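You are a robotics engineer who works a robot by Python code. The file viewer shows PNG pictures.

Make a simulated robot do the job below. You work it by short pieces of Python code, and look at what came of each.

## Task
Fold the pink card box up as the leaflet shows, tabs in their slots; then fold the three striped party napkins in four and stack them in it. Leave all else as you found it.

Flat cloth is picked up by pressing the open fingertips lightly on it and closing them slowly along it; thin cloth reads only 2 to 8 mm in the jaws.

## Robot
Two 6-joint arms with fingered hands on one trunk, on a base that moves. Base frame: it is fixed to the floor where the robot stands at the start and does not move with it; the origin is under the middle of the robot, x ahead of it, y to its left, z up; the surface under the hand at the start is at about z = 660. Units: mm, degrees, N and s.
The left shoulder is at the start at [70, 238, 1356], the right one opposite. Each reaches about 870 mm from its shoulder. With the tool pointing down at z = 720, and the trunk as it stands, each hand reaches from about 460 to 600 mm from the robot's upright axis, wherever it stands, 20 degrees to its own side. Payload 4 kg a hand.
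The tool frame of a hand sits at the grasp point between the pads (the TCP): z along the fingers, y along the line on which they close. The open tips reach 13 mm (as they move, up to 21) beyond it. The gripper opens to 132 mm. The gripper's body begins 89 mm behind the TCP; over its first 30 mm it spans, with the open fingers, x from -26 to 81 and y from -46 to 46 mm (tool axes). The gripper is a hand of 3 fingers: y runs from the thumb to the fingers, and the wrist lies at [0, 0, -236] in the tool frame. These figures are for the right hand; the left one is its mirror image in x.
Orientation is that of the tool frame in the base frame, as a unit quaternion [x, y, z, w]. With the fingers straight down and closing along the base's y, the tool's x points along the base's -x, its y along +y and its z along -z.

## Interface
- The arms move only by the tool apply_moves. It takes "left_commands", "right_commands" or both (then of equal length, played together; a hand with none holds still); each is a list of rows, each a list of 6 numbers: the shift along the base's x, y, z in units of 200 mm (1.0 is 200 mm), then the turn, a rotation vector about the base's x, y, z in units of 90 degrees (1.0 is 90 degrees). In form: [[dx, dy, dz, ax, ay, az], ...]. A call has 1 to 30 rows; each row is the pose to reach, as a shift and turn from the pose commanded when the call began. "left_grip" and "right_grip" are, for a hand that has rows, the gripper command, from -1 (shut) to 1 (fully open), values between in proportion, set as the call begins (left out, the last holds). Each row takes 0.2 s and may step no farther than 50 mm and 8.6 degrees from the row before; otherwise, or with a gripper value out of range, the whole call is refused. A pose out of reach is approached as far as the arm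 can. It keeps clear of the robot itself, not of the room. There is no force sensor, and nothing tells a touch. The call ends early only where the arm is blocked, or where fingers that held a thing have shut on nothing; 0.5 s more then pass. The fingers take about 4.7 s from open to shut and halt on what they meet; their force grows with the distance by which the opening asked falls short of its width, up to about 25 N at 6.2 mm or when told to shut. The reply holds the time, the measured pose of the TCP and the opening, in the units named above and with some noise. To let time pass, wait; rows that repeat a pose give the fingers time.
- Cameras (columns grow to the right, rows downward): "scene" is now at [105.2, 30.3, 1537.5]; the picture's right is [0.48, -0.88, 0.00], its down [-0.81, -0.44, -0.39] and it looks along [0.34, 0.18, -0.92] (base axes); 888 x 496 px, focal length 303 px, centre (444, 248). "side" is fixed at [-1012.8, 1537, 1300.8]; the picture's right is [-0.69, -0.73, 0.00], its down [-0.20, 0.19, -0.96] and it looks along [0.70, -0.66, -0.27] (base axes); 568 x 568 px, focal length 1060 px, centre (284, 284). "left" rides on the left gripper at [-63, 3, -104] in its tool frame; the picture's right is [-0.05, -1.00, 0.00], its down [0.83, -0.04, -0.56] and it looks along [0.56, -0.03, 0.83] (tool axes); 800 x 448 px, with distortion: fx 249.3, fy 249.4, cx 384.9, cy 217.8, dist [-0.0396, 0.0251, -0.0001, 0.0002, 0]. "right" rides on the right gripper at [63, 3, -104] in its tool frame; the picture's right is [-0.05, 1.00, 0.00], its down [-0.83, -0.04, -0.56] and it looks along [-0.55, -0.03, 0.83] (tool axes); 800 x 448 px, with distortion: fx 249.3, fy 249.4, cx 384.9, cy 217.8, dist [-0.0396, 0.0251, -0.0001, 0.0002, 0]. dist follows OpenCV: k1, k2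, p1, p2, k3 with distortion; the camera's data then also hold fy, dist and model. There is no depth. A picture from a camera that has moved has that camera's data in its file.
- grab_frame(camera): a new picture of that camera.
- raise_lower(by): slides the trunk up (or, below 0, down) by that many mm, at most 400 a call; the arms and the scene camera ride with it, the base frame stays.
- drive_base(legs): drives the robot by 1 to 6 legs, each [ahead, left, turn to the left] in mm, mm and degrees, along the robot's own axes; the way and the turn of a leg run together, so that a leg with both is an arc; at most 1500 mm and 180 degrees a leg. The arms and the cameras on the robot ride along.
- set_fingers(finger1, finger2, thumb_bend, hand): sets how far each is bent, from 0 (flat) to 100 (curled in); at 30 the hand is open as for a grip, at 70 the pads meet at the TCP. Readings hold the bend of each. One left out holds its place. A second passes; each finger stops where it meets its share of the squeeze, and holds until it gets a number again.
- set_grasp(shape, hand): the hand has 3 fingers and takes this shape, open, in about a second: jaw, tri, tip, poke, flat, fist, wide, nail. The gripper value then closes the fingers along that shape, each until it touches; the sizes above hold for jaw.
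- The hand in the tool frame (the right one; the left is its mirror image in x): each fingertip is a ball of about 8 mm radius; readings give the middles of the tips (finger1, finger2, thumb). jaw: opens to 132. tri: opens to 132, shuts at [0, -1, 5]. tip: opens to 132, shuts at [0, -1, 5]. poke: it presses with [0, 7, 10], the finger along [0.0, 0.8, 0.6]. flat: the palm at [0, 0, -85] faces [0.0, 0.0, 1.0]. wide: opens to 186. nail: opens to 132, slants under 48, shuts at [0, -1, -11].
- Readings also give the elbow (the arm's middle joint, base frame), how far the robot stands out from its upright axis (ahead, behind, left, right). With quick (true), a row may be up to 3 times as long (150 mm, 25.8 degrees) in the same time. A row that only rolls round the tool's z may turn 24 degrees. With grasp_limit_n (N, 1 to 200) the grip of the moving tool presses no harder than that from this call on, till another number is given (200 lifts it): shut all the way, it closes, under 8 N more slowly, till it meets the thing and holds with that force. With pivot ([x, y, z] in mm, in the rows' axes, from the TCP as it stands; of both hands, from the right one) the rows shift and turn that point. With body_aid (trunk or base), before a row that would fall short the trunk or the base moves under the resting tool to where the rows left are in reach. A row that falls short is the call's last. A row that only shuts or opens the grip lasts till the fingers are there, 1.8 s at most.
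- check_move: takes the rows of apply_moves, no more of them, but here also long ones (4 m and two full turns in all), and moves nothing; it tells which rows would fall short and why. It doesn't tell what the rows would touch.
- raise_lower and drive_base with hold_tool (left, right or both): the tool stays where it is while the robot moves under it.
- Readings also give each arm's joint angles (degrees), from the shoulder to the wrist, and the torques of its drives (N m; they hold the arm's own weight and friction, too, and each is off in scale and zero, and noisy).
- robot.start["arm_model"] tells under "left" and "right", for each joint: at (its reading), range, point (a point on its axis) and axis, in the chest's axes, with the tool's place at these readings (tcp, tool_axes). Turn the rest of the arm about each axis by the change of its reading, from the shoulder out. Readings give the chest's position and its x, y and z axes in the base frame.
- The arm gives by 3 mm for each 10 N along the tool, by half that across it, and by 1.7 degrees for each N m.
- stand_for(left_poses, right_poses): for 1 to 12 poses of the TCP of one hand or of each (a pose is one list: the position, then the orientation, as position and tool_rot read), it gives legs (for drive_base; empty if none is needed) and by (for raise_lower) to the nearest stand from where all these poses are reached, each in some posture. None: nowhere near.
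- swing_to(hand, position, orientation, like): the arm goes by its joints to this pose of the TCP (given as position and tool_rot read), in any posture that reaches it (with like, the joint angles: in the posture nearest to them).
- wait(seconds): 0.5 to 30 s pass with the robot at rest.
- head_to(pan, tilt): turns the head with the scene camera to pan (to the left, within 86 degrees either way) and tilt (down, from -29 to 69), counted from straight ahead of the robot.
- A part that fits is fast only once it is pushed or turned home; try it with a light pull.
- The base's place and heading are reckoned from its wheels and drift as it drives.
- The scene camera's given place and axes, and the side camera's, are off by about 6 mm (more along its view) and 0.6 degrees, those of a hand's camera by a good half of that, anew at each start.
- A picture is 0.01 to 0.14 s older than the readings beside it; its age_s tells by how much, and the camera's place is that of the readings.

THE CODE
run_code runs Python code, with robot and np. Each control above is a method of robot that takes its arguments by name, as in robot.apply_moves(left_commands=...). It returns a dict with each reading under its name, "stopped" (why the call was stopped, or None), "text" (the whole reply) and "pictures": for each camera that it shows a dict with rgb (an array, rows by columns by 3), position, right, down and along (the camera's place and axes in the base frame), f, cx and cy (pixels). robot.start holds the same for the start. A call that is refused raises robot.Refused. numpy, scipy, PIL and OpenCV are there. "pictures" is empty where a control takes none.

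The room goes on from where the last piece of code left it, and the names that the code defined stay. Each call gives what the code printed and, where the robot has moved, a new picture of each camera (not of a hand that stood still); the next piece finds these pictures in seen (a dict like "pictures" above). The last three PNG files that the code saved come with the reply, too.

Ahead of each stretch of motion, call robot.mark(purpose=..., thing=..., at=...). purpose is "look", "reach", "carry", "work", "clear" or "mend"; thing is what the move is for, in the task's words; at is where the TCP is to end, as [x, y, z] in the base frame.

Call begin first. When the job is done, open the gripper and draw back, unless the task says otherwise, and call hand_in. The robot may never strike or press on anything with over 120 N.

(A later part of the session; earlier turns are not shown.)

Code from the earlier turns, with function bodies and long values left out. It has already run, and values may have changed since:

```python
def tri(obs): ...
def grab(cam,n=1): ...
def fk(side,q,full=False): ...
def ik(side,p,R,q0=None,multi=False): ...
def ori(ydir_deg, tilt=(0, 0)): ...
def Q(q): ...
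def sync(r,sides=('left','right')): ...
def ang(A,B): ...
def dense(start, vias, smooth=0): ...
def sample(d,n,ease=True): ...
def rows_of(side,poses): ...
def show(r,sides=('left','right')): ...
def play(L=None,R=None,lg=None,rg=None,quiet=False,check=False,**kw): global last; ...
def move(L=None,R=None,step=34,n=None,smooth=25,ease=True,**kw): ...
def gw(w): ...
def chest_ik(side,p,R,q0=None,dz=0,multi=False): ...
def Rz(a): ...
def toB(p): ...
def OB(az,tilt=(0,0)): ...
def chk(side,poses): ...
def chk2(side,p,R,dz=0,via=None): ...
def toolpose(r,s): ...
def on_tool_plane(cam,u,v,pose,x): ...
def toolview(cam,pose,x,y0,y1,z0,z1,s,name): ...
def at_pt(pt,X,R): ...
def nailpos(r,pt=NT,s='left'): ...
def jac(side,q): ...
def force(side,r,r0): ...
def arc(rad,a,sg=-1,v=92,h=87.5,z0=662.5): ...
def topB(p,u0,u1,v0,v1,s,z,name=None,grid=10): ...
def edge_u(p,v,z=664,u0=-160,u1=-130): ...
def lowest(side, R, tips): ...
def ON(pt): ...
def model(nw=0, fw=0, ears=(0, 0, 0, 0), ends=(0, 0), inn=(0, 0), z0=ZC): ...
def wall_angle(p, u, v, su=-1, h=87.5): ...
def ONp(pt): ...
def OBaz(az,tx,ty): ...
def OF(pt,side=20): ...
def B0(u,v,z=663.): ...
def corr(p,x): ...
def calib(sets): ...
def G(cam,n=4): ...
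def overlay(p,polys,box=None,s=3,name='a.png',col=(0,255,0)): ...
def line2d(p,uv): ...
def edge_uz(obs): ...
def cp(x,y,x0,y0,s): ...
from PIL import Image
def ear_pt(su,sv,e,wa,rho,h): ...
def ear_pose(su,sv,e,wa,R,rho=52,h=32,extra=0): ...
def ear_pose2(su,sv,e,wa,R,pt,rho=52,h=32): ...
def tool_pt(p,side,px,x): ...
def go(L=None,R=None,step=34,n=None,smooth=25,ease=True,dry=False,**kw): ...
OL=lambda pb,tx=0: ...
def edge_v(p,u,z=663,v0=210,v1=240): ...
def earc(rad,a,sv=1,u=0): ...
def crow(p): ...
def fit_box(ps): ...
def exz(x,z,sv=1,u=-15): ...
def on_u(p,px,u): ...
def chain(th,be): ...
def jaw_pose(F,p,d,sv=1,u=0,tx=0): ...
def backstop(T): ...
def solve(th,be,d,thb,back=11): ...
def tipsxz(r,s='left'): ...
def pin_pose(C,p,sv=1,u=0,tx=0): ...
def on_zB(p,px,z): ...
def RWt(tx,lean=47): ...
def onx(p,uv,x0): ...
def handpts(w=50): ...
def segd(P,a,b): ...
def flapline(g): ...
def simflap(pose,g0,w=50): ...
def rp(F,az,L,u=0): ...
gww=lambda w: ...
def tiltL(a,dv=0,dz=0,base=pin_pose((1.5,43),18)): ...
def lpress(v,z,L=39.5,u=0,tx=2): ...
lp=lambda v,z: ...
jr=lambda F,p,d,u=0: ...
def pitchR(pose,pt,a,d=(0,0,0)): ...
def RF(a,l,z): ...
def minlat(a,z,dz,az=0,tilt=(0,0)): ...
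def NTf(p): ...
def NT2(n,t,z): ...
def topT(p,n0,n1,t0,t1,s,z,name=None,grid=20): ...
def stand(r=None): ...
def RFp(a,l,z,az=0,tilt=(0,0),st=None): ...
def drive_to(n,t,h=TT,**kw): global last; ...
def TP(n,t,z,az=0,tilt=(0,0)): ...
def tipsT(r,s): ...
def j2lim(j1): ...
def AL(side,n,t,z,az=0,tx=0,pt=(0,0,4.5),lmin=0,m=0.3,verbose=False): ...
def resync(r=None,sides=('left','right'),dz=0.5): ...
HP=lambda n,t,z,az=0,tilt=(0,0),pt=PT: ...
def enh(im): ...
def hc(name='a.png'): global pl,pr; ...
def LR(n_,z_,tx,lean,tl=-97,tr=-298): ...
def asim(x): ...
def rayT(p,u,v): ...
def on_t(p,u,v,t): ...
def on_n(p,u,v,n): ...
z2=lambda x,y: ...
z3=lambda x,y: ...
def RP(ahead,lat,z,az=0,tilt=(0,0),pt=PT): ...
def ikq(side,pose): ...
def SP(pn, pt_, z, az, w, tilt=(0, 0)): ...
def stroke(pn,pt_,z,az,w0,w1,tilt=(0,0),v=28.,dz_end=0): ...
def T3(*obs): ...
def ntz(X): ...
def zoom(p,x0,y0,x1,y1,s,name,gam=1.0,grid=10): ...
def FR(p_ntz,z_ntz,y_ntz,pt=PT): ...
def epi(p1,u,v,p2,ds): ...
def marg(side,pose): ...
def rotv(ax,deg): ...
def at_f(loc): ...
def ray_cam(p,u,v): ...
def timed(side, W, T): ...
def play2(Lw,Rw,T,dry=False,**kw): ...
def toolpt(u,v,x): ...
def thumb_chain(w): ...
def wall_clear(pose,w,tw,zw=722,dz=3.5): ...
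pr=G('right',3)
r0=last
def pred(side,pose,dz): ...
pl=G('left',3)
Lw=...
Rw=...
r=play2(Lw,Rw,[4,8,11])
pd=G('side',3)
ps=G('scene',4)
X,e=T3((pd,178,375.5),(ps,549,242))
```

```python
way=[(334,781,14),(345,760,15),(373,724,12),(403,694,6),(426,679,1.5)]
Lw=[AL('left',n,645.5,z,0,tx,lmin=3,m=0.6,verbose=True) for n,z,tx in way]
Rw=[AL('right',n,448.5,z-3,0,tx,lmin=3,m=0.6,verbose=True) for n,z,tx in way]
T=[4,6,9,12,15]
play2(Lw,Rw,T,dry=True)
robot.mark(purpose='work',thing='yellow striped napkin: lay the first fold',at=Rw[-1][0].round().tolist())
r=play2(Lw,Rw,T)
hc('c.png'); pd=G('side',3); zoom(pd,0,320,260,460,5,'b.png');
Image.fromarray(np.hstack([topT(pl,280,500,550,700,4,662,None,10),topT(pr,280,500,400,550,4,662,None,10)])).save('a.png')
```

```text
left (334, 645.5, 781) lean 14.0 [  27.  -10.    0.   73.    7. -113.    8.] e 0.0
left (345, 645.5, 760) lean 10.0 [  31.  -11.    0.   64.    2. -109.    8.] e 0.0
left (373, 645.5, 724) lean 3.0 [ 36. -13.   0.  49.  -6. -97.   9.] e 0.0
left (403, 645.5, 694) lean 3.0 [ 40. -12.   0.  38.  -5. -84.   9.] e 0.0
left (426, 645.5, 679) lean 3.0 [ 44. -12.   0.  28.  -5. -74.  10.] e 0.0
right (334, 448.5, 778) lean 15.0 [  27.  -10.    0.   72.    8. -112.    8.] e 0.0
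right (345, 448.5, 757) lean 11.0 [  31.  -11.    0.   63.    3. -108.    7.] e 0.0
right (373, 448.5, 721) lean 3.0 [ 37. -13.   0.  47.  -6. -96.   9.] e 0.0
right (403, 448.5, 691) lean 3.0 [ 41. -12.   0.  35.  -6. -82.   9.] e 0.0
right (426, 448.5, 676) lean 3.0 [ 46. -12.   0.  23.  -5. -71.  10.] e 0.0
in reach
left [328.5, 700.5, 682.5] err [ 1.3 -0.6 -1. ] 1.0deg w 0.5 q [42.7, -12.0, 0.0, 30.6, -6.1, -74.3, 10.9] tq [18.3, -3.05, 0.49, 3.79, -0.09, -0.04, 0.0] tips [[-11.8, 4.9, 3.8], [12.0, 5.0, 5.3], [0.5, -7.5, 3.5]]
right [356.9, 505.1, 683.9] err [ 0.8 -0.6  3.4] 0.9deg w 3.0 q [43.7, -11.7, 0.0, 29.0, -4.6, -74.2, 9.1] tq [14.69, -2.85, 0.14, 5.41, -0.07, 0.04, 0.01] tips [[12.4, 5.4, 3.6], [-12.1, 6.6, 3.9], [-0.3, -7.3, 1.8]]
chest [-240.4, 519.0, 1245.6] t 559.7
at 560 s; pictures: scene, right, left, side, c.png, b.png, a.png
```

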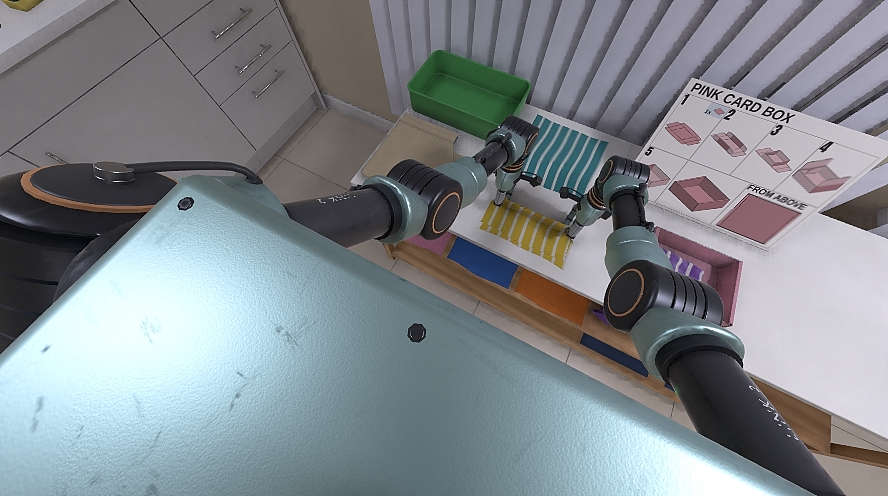

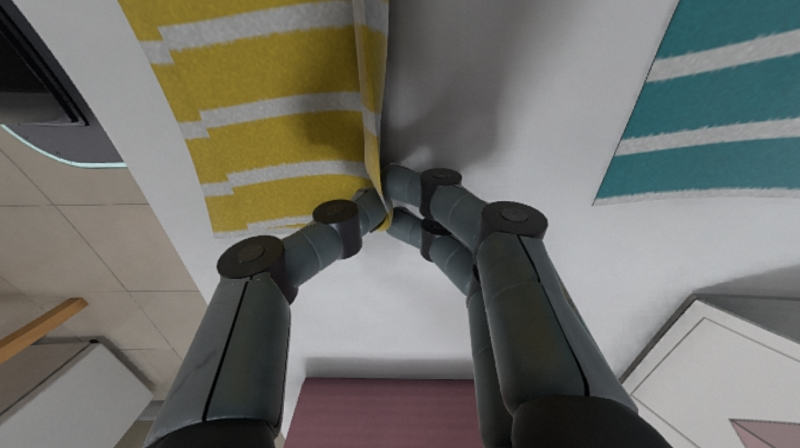

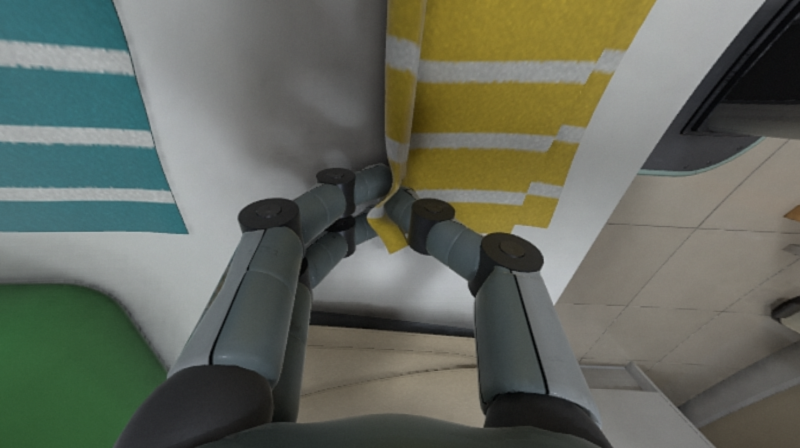

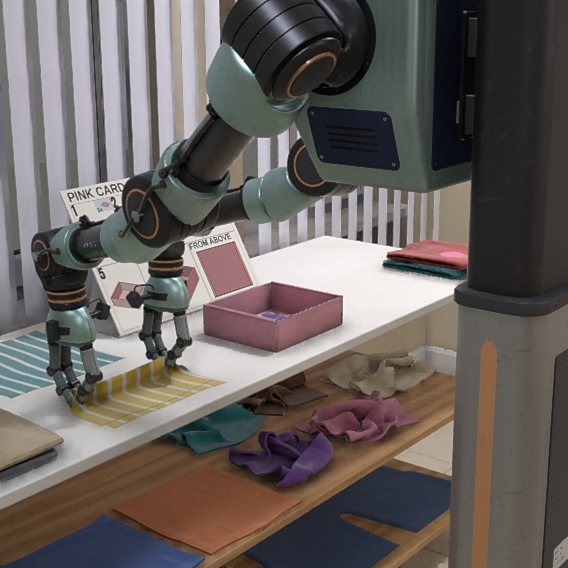

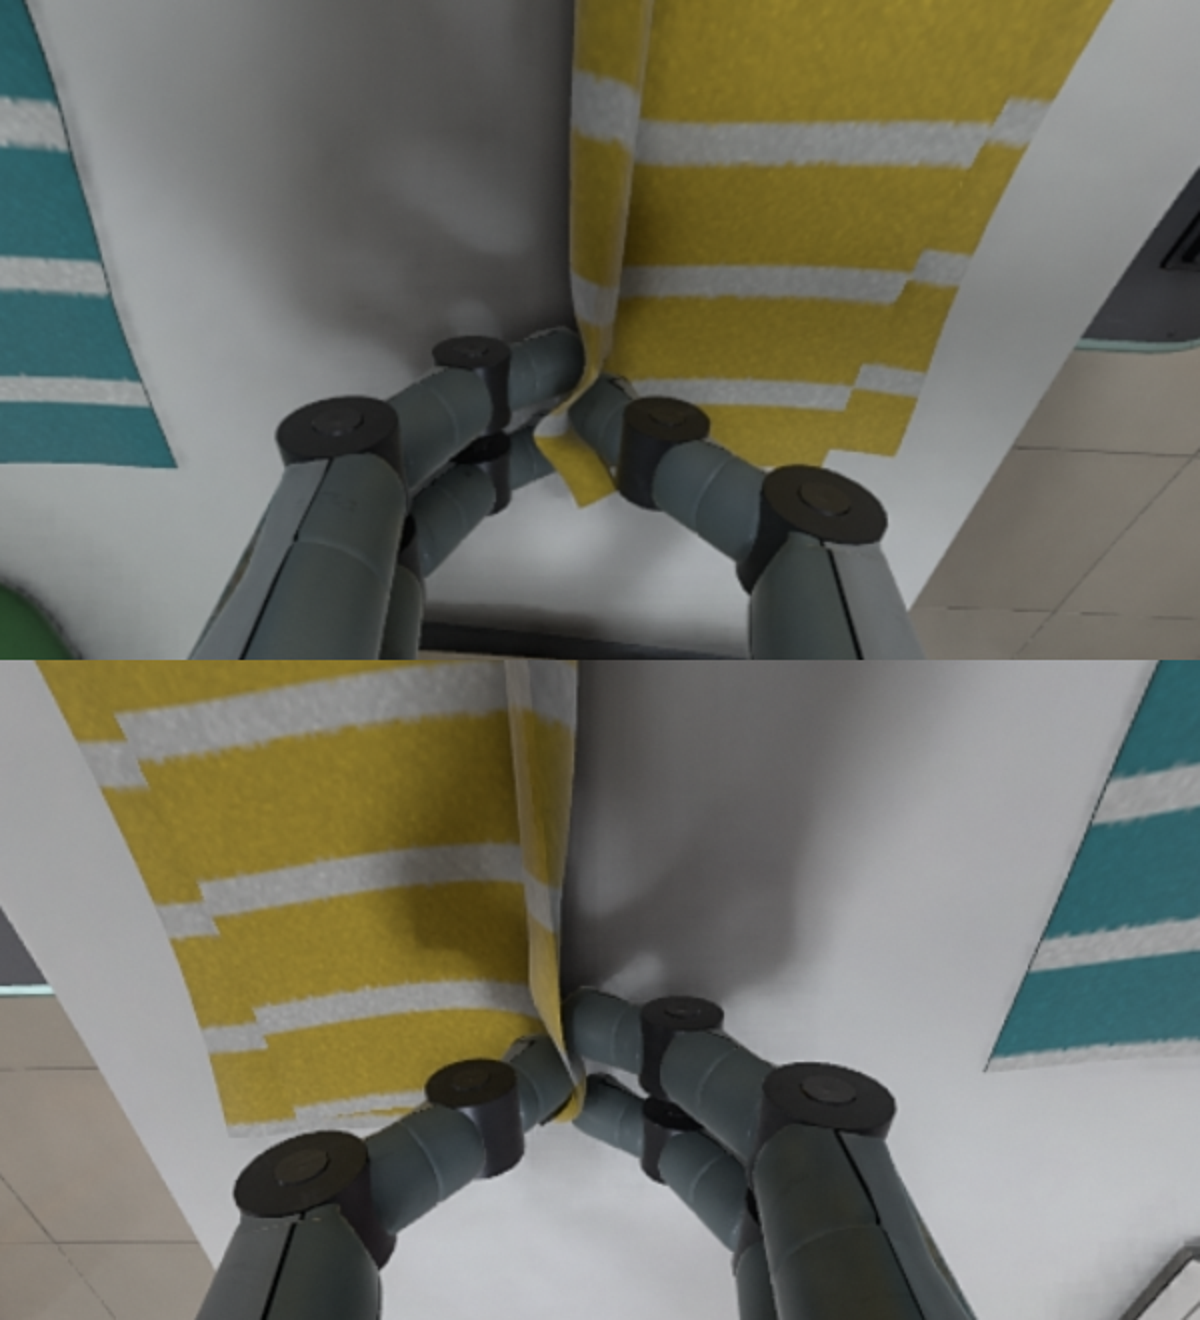

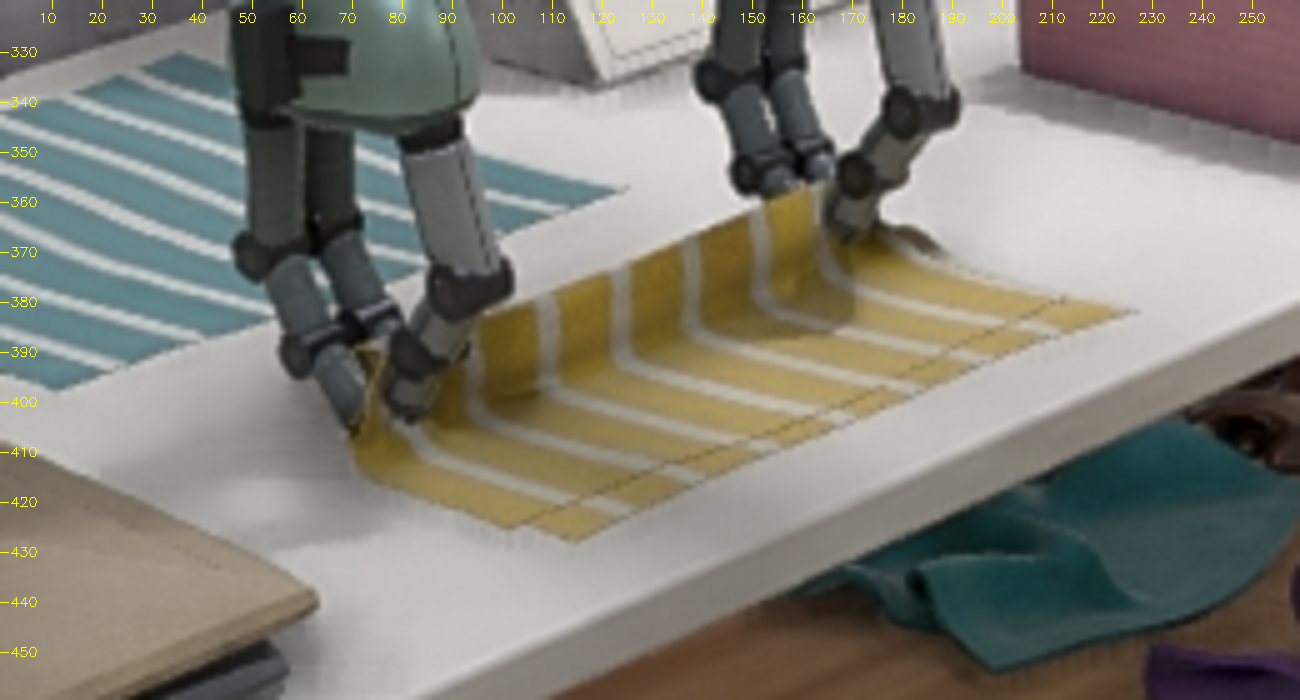

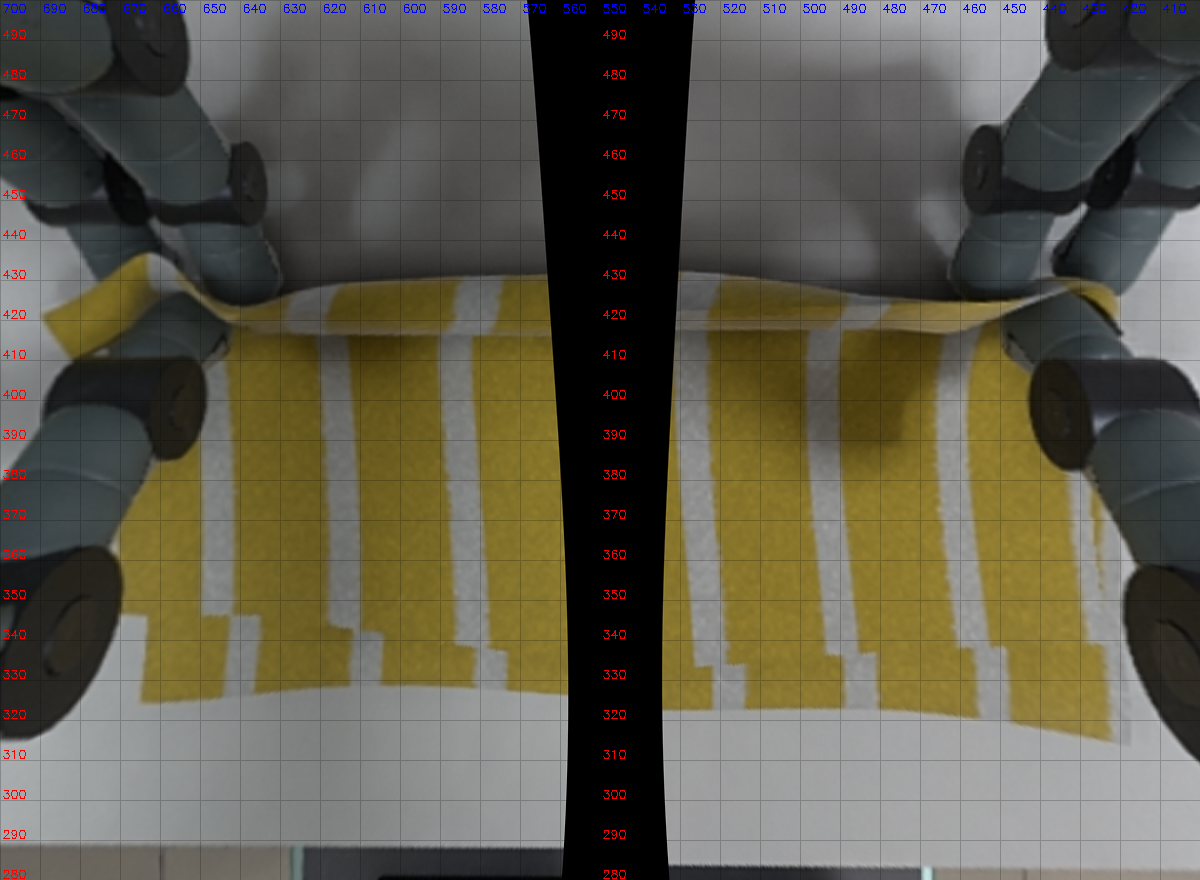

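```python
way=[(432,730,-3),(455,783,-10),(430,765,-5),(398,758,3)]
Lw=[AL('left',n,645.5,z,0,tx,lmin=3,m=0.6,verbose=True) for n,z,tx in way]
Rw=[AL('right',n,448.5,z-3.5,0,tx,lmin=3,m=0.6) for n,z,tx in way]
T=[3,8,11,14]
play2(Lw,Rw,T,dry=True)
robot.mark(purpose='mend',thing='yellow striped napkin: open the uneven fold again',at=Rw[-1][0].round().tolist())
r=play2(Lw,Rw,T)
hc('c.png'); pd=G('side',3); zoom(pd,20,300,260,440,5,'b.png',gam=0.8);
ps=G('scene',4); zoom(ps,450,170,610,290,7,'a.png');
```

```text
left (432, 645.5, 730) lean 5.0 [ 35. -13.   0.  54.  -6. -85.   7.] e 0.0
left (455, 645.5, 783) lean 10.0 [ 32. -12.   0.  67.  -1. -88.   5.] e 0.0
left (430, 645.5, 765) lean 10.0 [ 31. -11.   0.  66.  -0. -91.   6.] e 0.0
left (398, 645.5, 758) lean 10.0 [ 31. -11.   0.  64.   1. -98.   6.] e 0.0
in reach
left [299.2, 696.3, 761.8] err [-0.4 -1.2 -0.6] 1.2deg w 0.3 q [30.4, -11.8, 0.0, 65.6, -0.1, -97.6, 7.5] tq [16.82, -2.43, 0.45, 4.07, 0.03, -0.15, -0.04] tips [[-11.8, 4.9, 3.8], [12.0, 5.0, 5.3], [0.5, -7.5, 3.5]]
right [328.3, 500.4, 763.5] err [-0.3 -0.7  4.6] 0.8deg w 3.0 q [31.2, -11.3, 0.0, 64.6, 1.3, -97.9, 5.8] tq [12.5, -2.77, -0.05, 6.11, -0.17, -0.11, -0.08] tips [[12.4, 5.4, 3.6], [-12.1, 6.6, 3.9], [-0.3, -7.3, 1.8]]
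chest [-240.8, 519.0, 1245.6] t 562.9
at 563 s; pictures: scene, right, left, side, c.png, b.png, a.png
```

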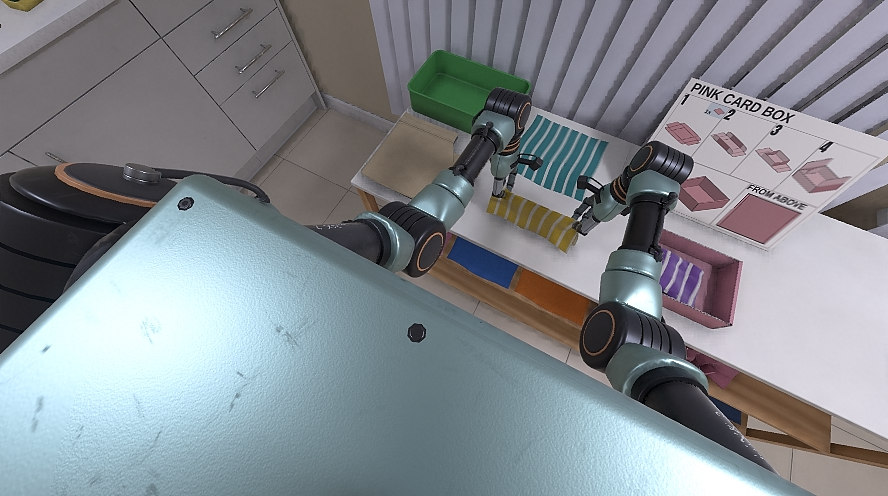

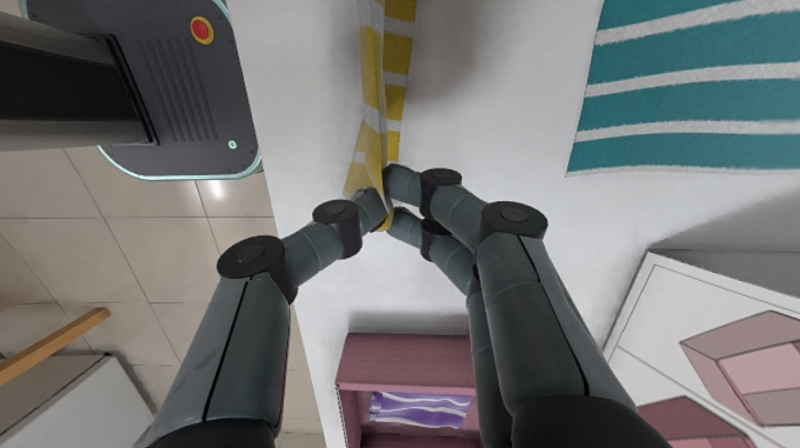

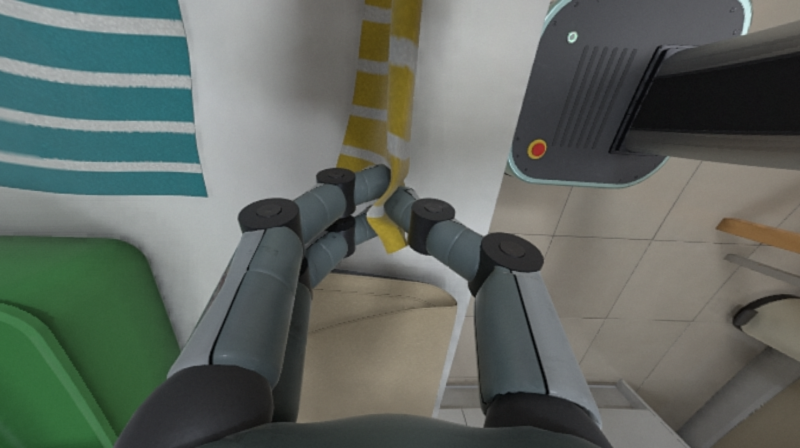

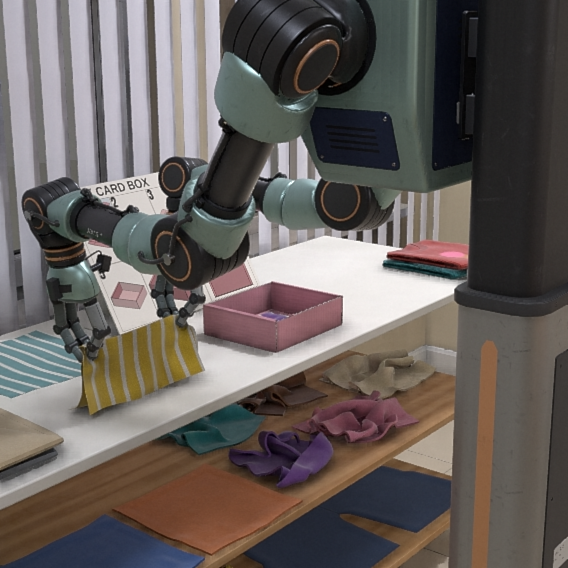

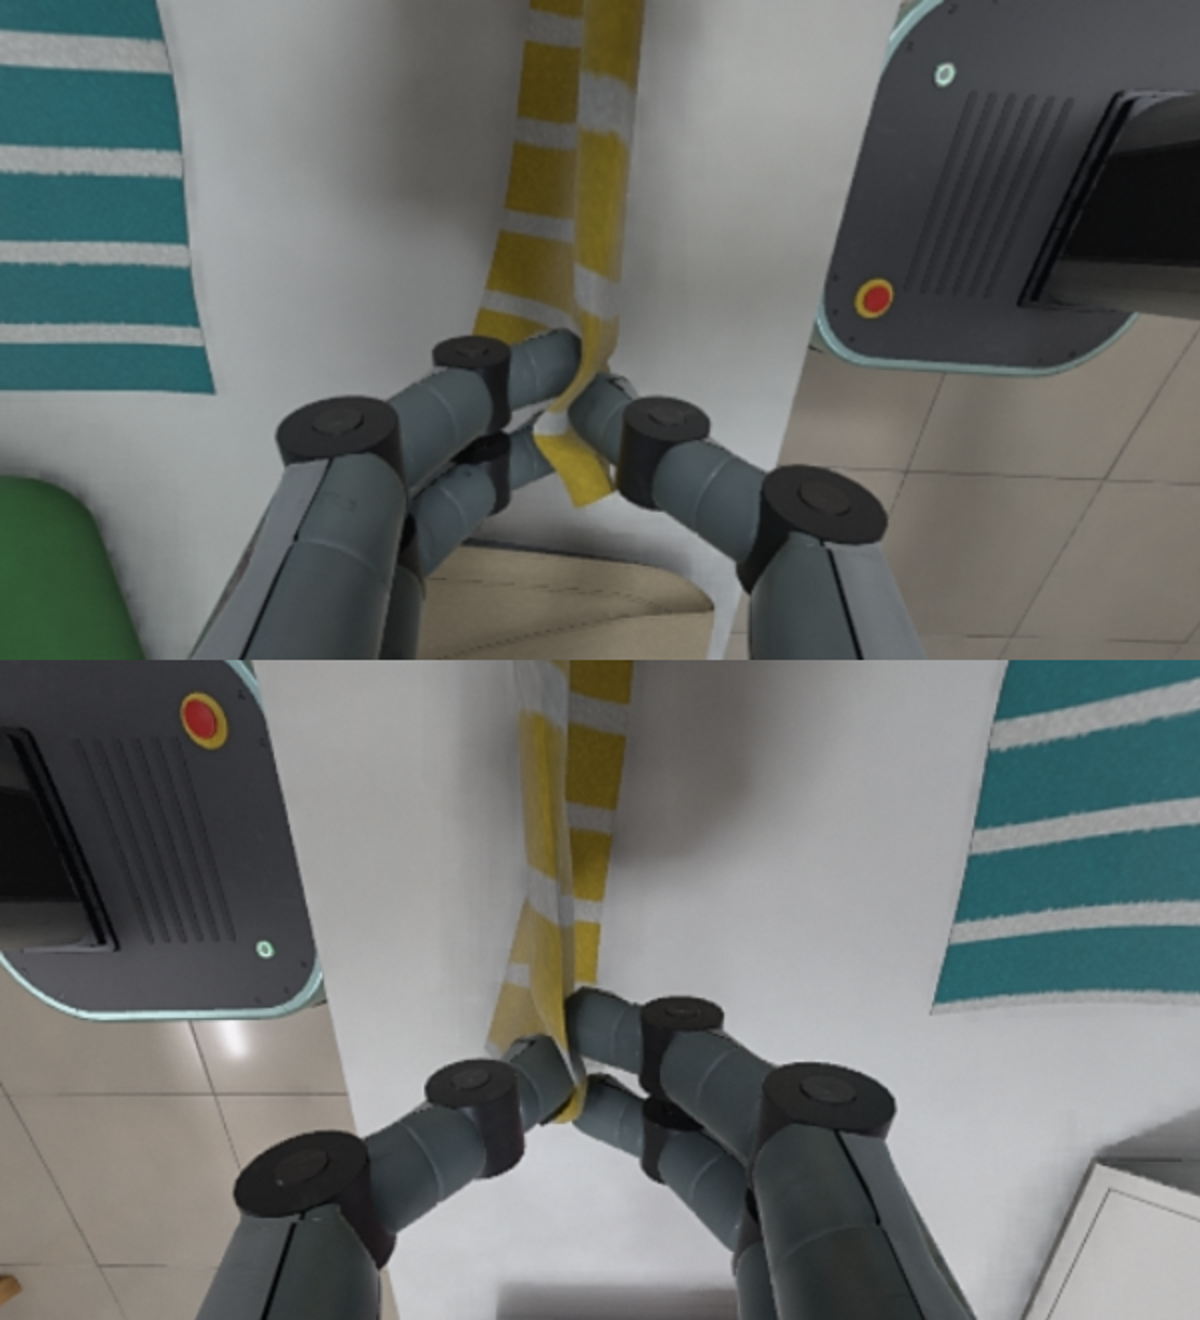

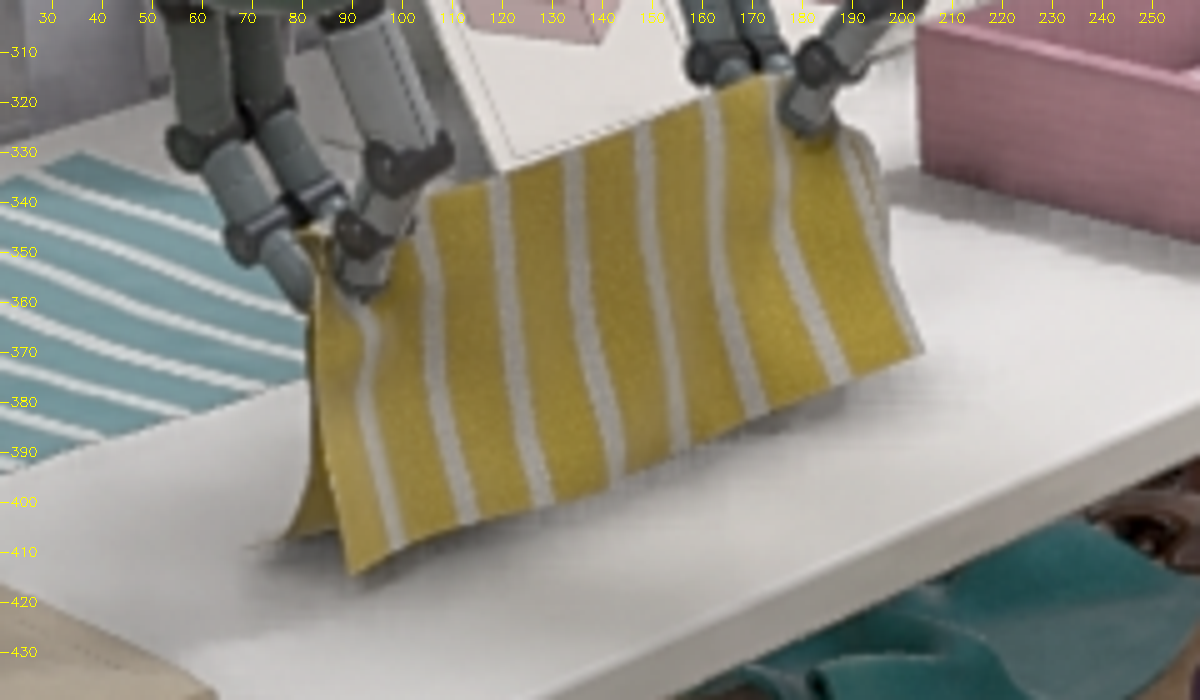

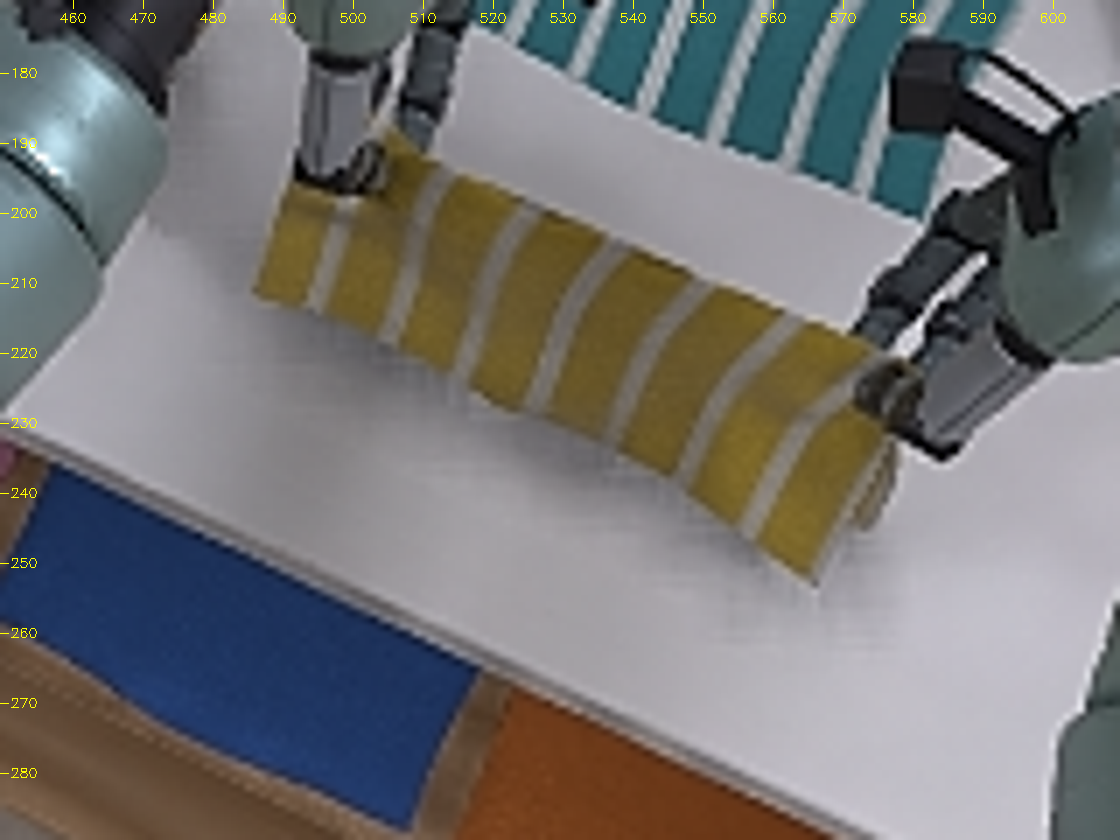

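```python
way=[(414,744,3),(420,728,2),(416,700,1),(414,674,0)]
Lw=[AL('left',n,645.5,z,0,tx,lmin=2,m=0.6,verbose=True) for n,z,tx in way]
Rw=[AL('right',n,448.5,z-3.5,0,tx,lmin=2,m=0.6,verbose=True) for n,z,tx in way]
T=[3,6,9,13]
play2(Lw,Rw,T,dry=True)
r=play2(Lw,Rw,T)
for s in('left','right'): print(tipsT(r,s))
hc('c.png'); pd=G('side',3); zoom(pd,0,320,260,460,5,'b.png',gam=0.8);
Image.fromarray(np.hstack([topT(pl,280,560,560,700,4,662,None,10),topT(pr,280,560,400,540,4,662,None,10)])).save('a.png')
```

```text
left (414, 645.5, 744) lean 3.0 [ 36. -13.   0.  53.  -7. -93.   8.] e 0.0
left (420, 645.5, 728) lean 2.0 [ 38. -13.   0.  48.  -8. -88.   9.] e 0.0
left (416, 645.5, 700) lean 2.0 [ 37. -13.   0.  44.  -8. -83.   9.] e 0.0
left (414, 645.5, 674) lean 2.0 [ 37. -13.   0.  39.  -8. -76.  10.] e 0.0
right (414, 448.5, 740.5) lean 4.0 [ 37. -13.   0.  52.  -6. -92.   8.] e 0.0
right (420, 448.5, 724.5) lean 2.0 [ 38. -14.   0.  46.  -9. -87.   9.] e 0.0
right (416, 448.5, 696.5) lean 2.0 [ 38. -13.   0.  42.  -9. -81.   9.] e 0.0
right (414, 448.5, 670.5) lean 2.0 [ 39. -13.   0.  36.  -8. -75.  10.] e 0.0
in reach
left [315.4, 697.8, 677.8] err [ 0.2 -1.4 -0.7] 0.8deg w 0.5 q [36.3, -13.1, 0.0, 40.4, -8.9, -76.8, 10.8] tq [17.87, -2.4, 0.41, 3.5, 0.0, -0.02, -0.05] tips [[-11.8, 4.9, 3.8], [12.0, 5.0, 5.3], [0.5, -7.5, 3.5]]
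right [344.5, 503.4, 678.8] err [ 0.4 -0.6  3.8] 0.7deg w 3.0 q [36.9, -12.7, 0.0, 39.8, -7.7, -76.8, 9.0] tq [12.92, -2.84, 0.02, 5.75, -0.01, -0.04, -0.05] tips [[12.4, 5.4, 3.6], [-12.1, 6.6, 3.9], [-0.3, -7.3, 1.8]]
chest [-240.7, 518.9, 1245.6] t 566.5
[[419.0, 632.4, 674.4], [418.8, 656.1, 672.1], [406.5, 644.5, 674.3]]
[[419.7, 460.2, 675.8], [421.0, 435.8, 674.4], [407.0, 447.5, 677.0]]
at 567 s; pictures: scene, right, left, side, c.png, b.png, a.png
```

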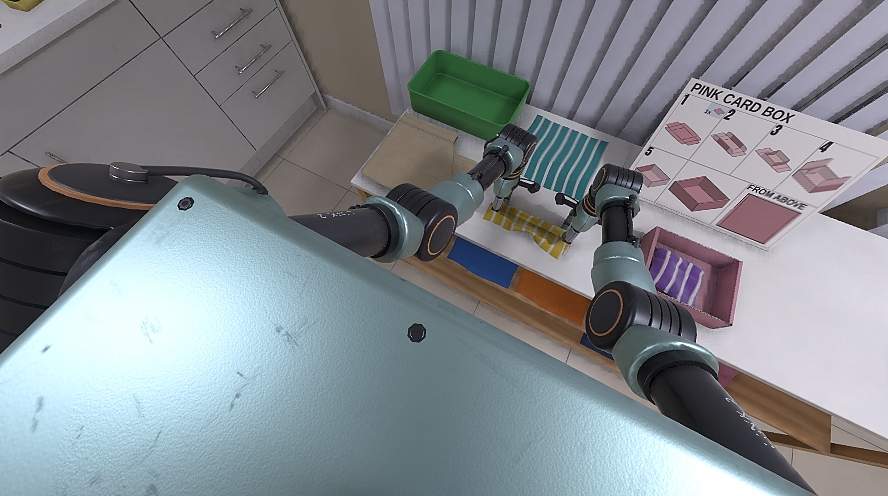

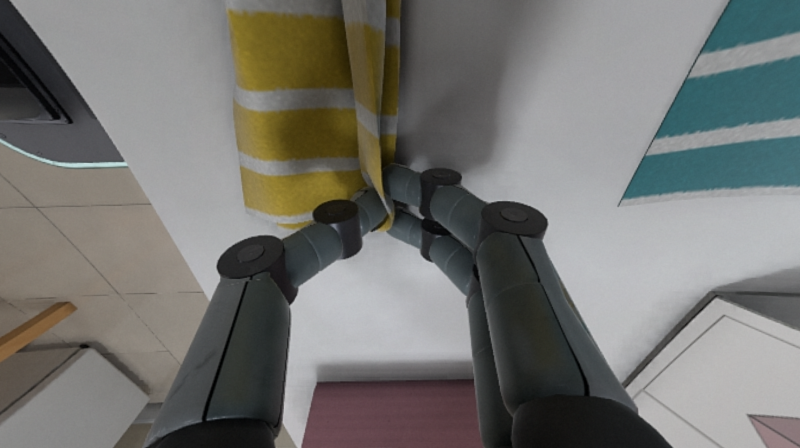

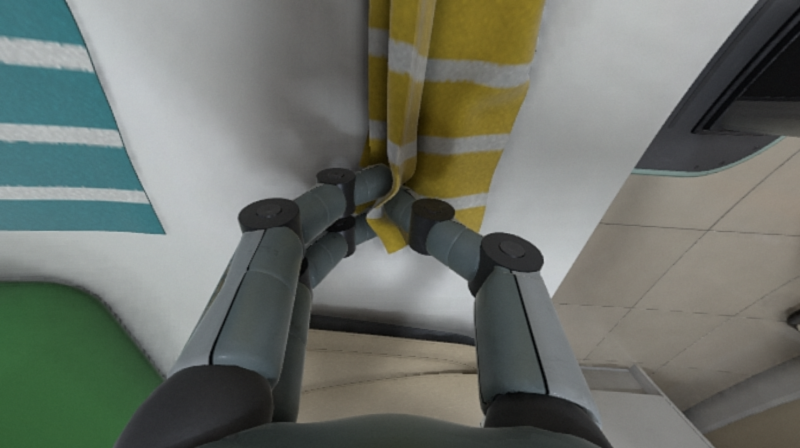

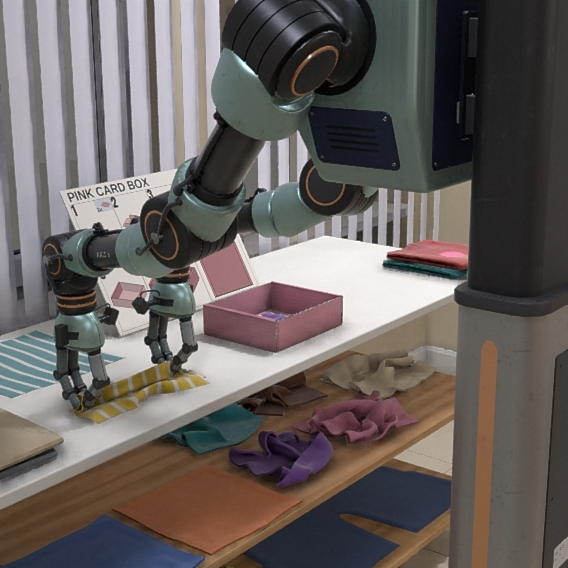

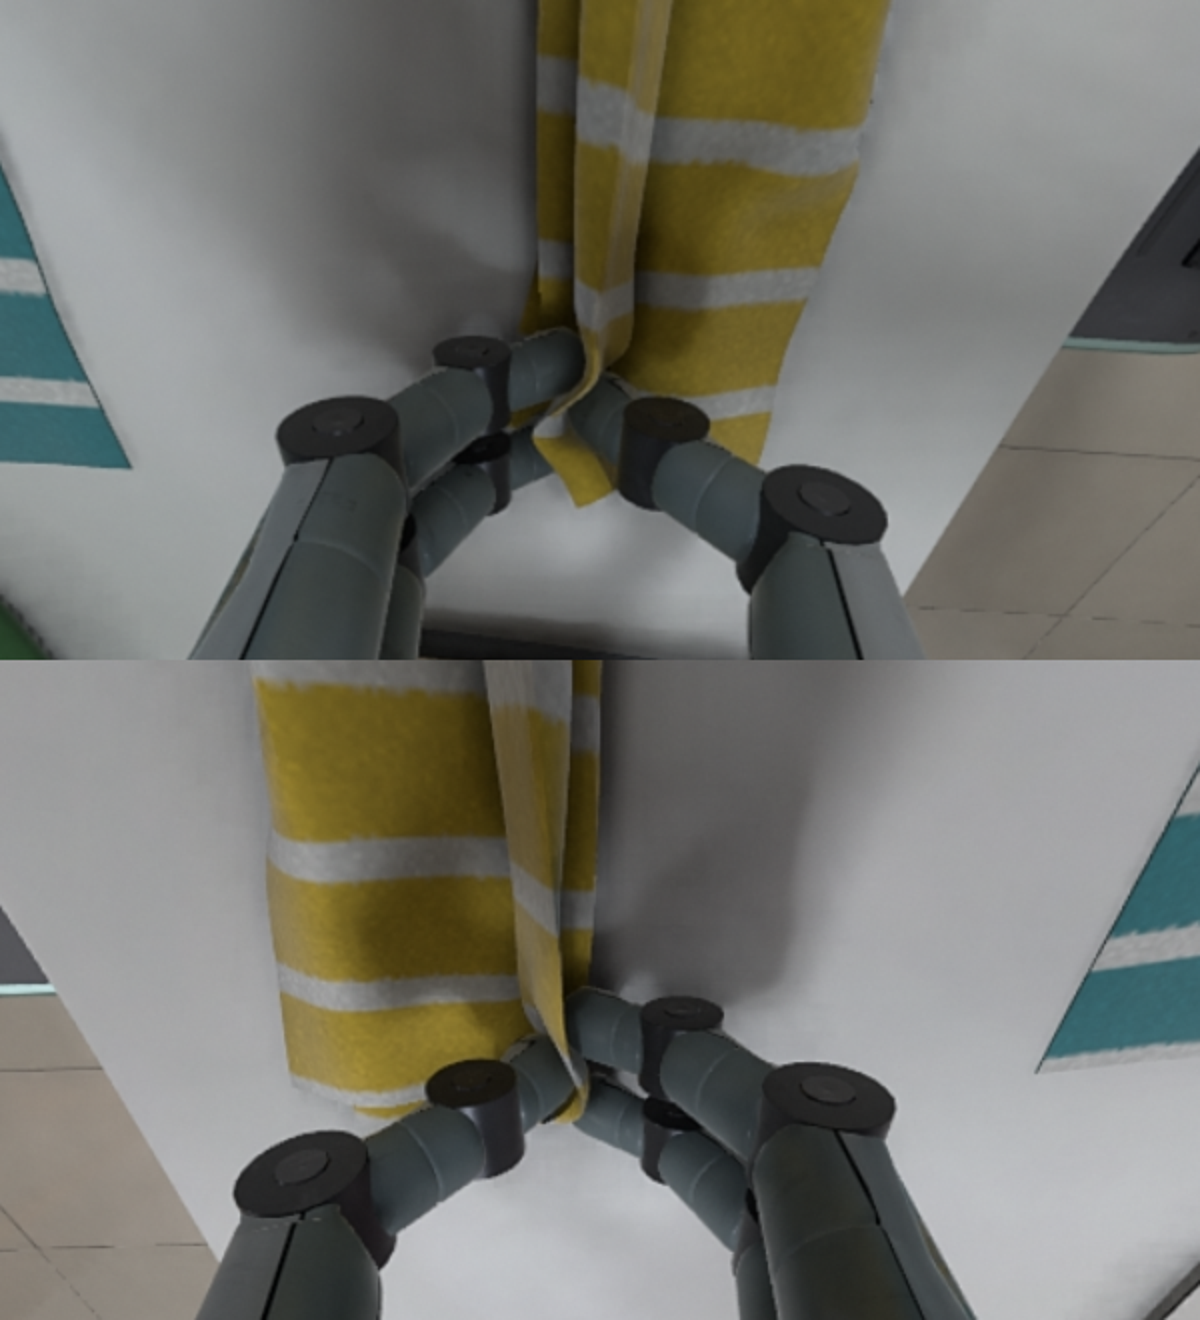

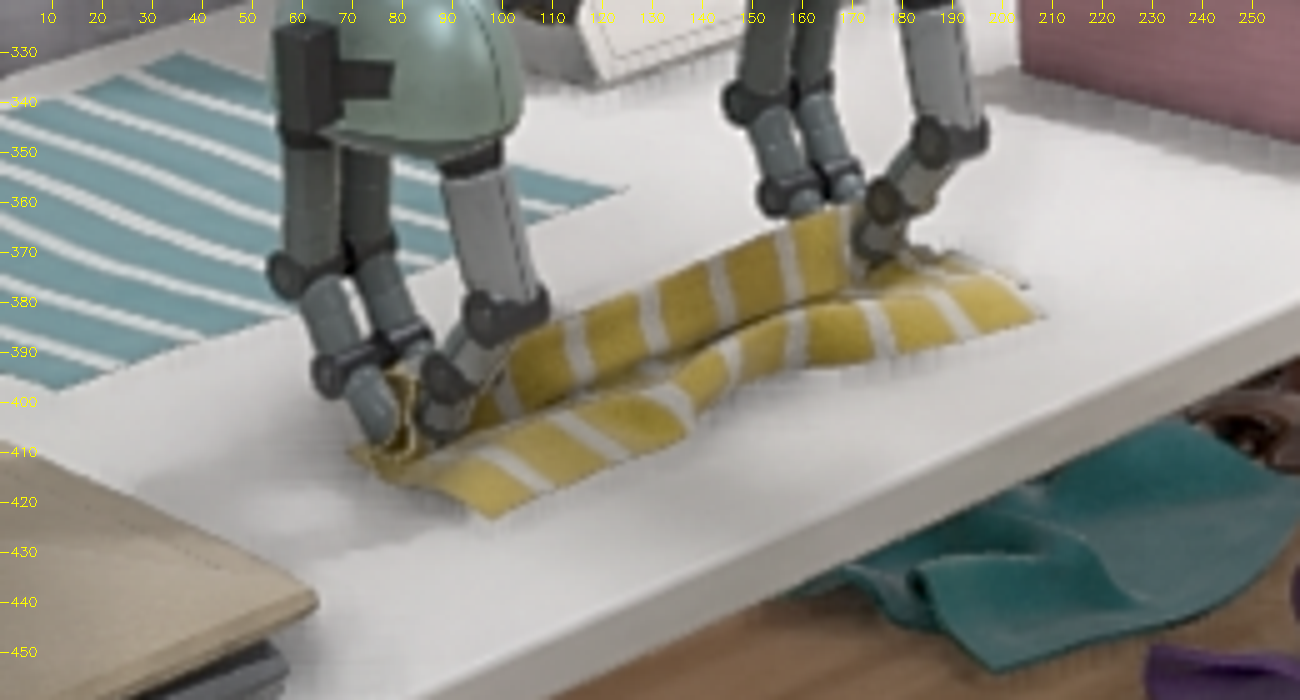

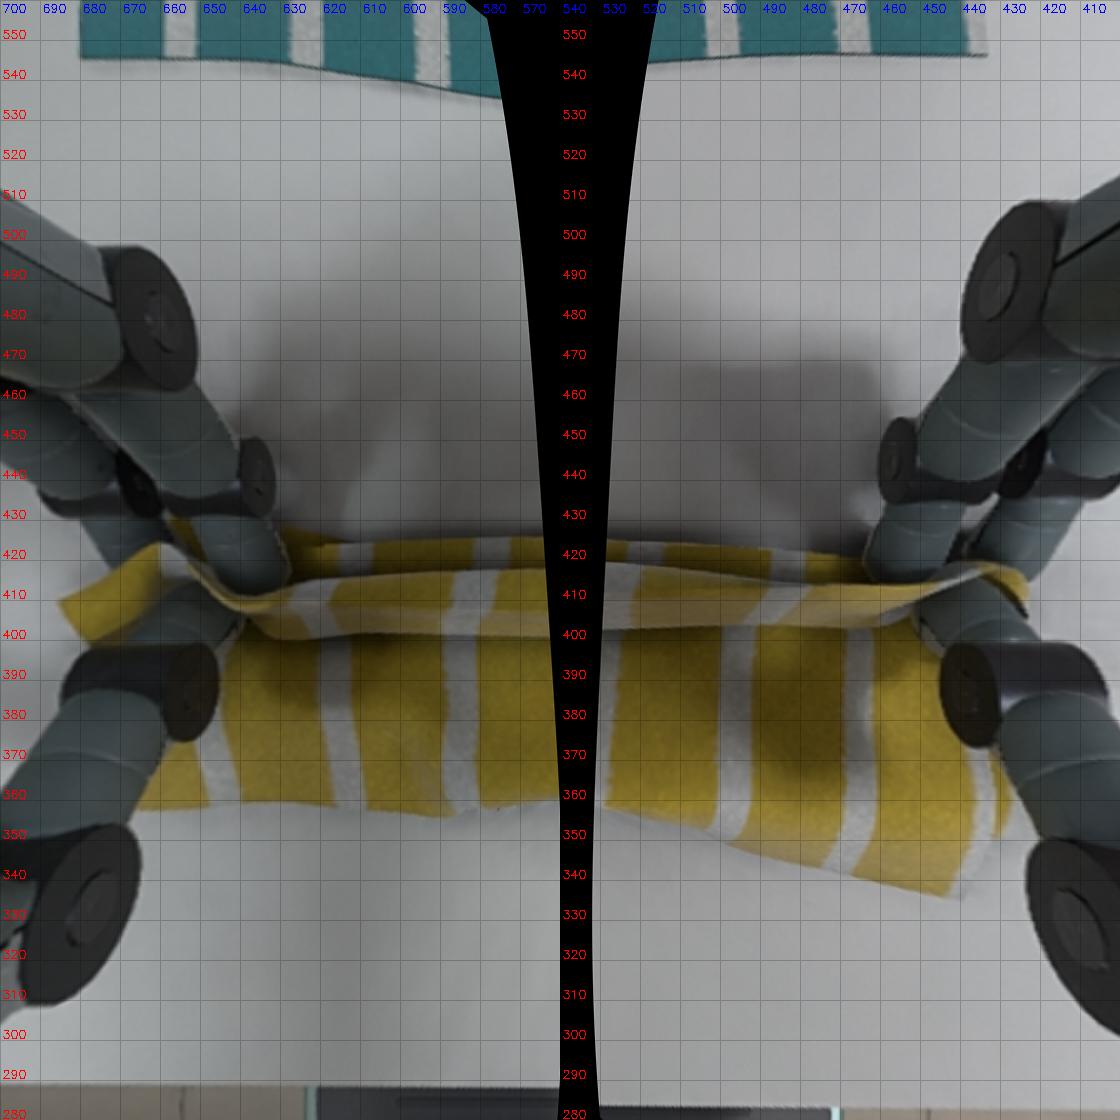

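```python
way=[(410,720,0),(395,782,3),(362,781,7)]
Lw=[AL('left',n,645.5,z,0,tx,lmin=3,m=0.6,verbose=True) for n,z,tx in way]
Rw=[AL('right',n,448.5,z-3.5,0,tx,lmin=3,m=0.6) for n,z,tx in way]
T=[3,8,12]
play2(Lw,Rw,T,dry=True)
robot.mark(purpose='mend',thing='yellow striped napkin: lay the first fold again with even edges',at=Rw[-1][0].round().tolist())
r=play2(Lw,Rw,T)
for s in('left','right'): print(tipsT(r,s))
hc('c.png'); pd=G('side',3); zoom(pd,60,290,260,440,6,'b.png',gam=0.8);
ps=G('scene',4); zoom(ps,450,170,610,290,7,'a.png');
```

```text
left (410, 645.5, 720) lean 7.0 [ 32. -12.   0.  56.  -3. -88.   7.] e 0.0
left (395, 645.5, 782) lean 11.0 [  31.  -11.    0.   69.    2. -102.    7.] e 0.0
left (362, 645.5, 781) lean 14.0 [  27.  -10.    0.   74.    6. -107.    7.] e 0.0
in reach
left [263.9, 691.8, 784.7] err [-0.3 -0.8 -0.6] 1.0deg w 0.3 q [26.3, -10.9, 0.0, 75.6, 4.9, -107.1, 7.7] tq [15.29, -2.23, 0.49, 4.18, -0.16, -0.11, -0.01] tips [[-11.8, 4.9, 3.8], [12.0, 5.0, 5.3], [0.5, -7.5, 3.5]]
right [293.7, 495.5, 785.7] err [ 0.4 -0.   3.9] 0.7deg w 3.0 q [27.0, -10.0, 0.0, 74.5, 7.6, -107.2, 6.6] tq [12.32, -1.19, 0.03, 6.02, -0.08, -0.2, -0.07] tips [[12.4, 5.4, 3.6], [-12.1, 6.6, 3.9], [-0.3, -7.3, 1.8]]
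chest [-240.7, 519.0, 1245.6] t 569.6
[[366.9, 633.5, 783.3], [366.2, 656.2, 776.2], [354.3, 645.5, 782.0]]
[[368.1, 460.3, 785.0], [368.8, 436.8, 777.9], [355.5, 447.4, 784.8]]
at 571 s; pictures: scene, right, left, side, c.png, b.png, a.png
```

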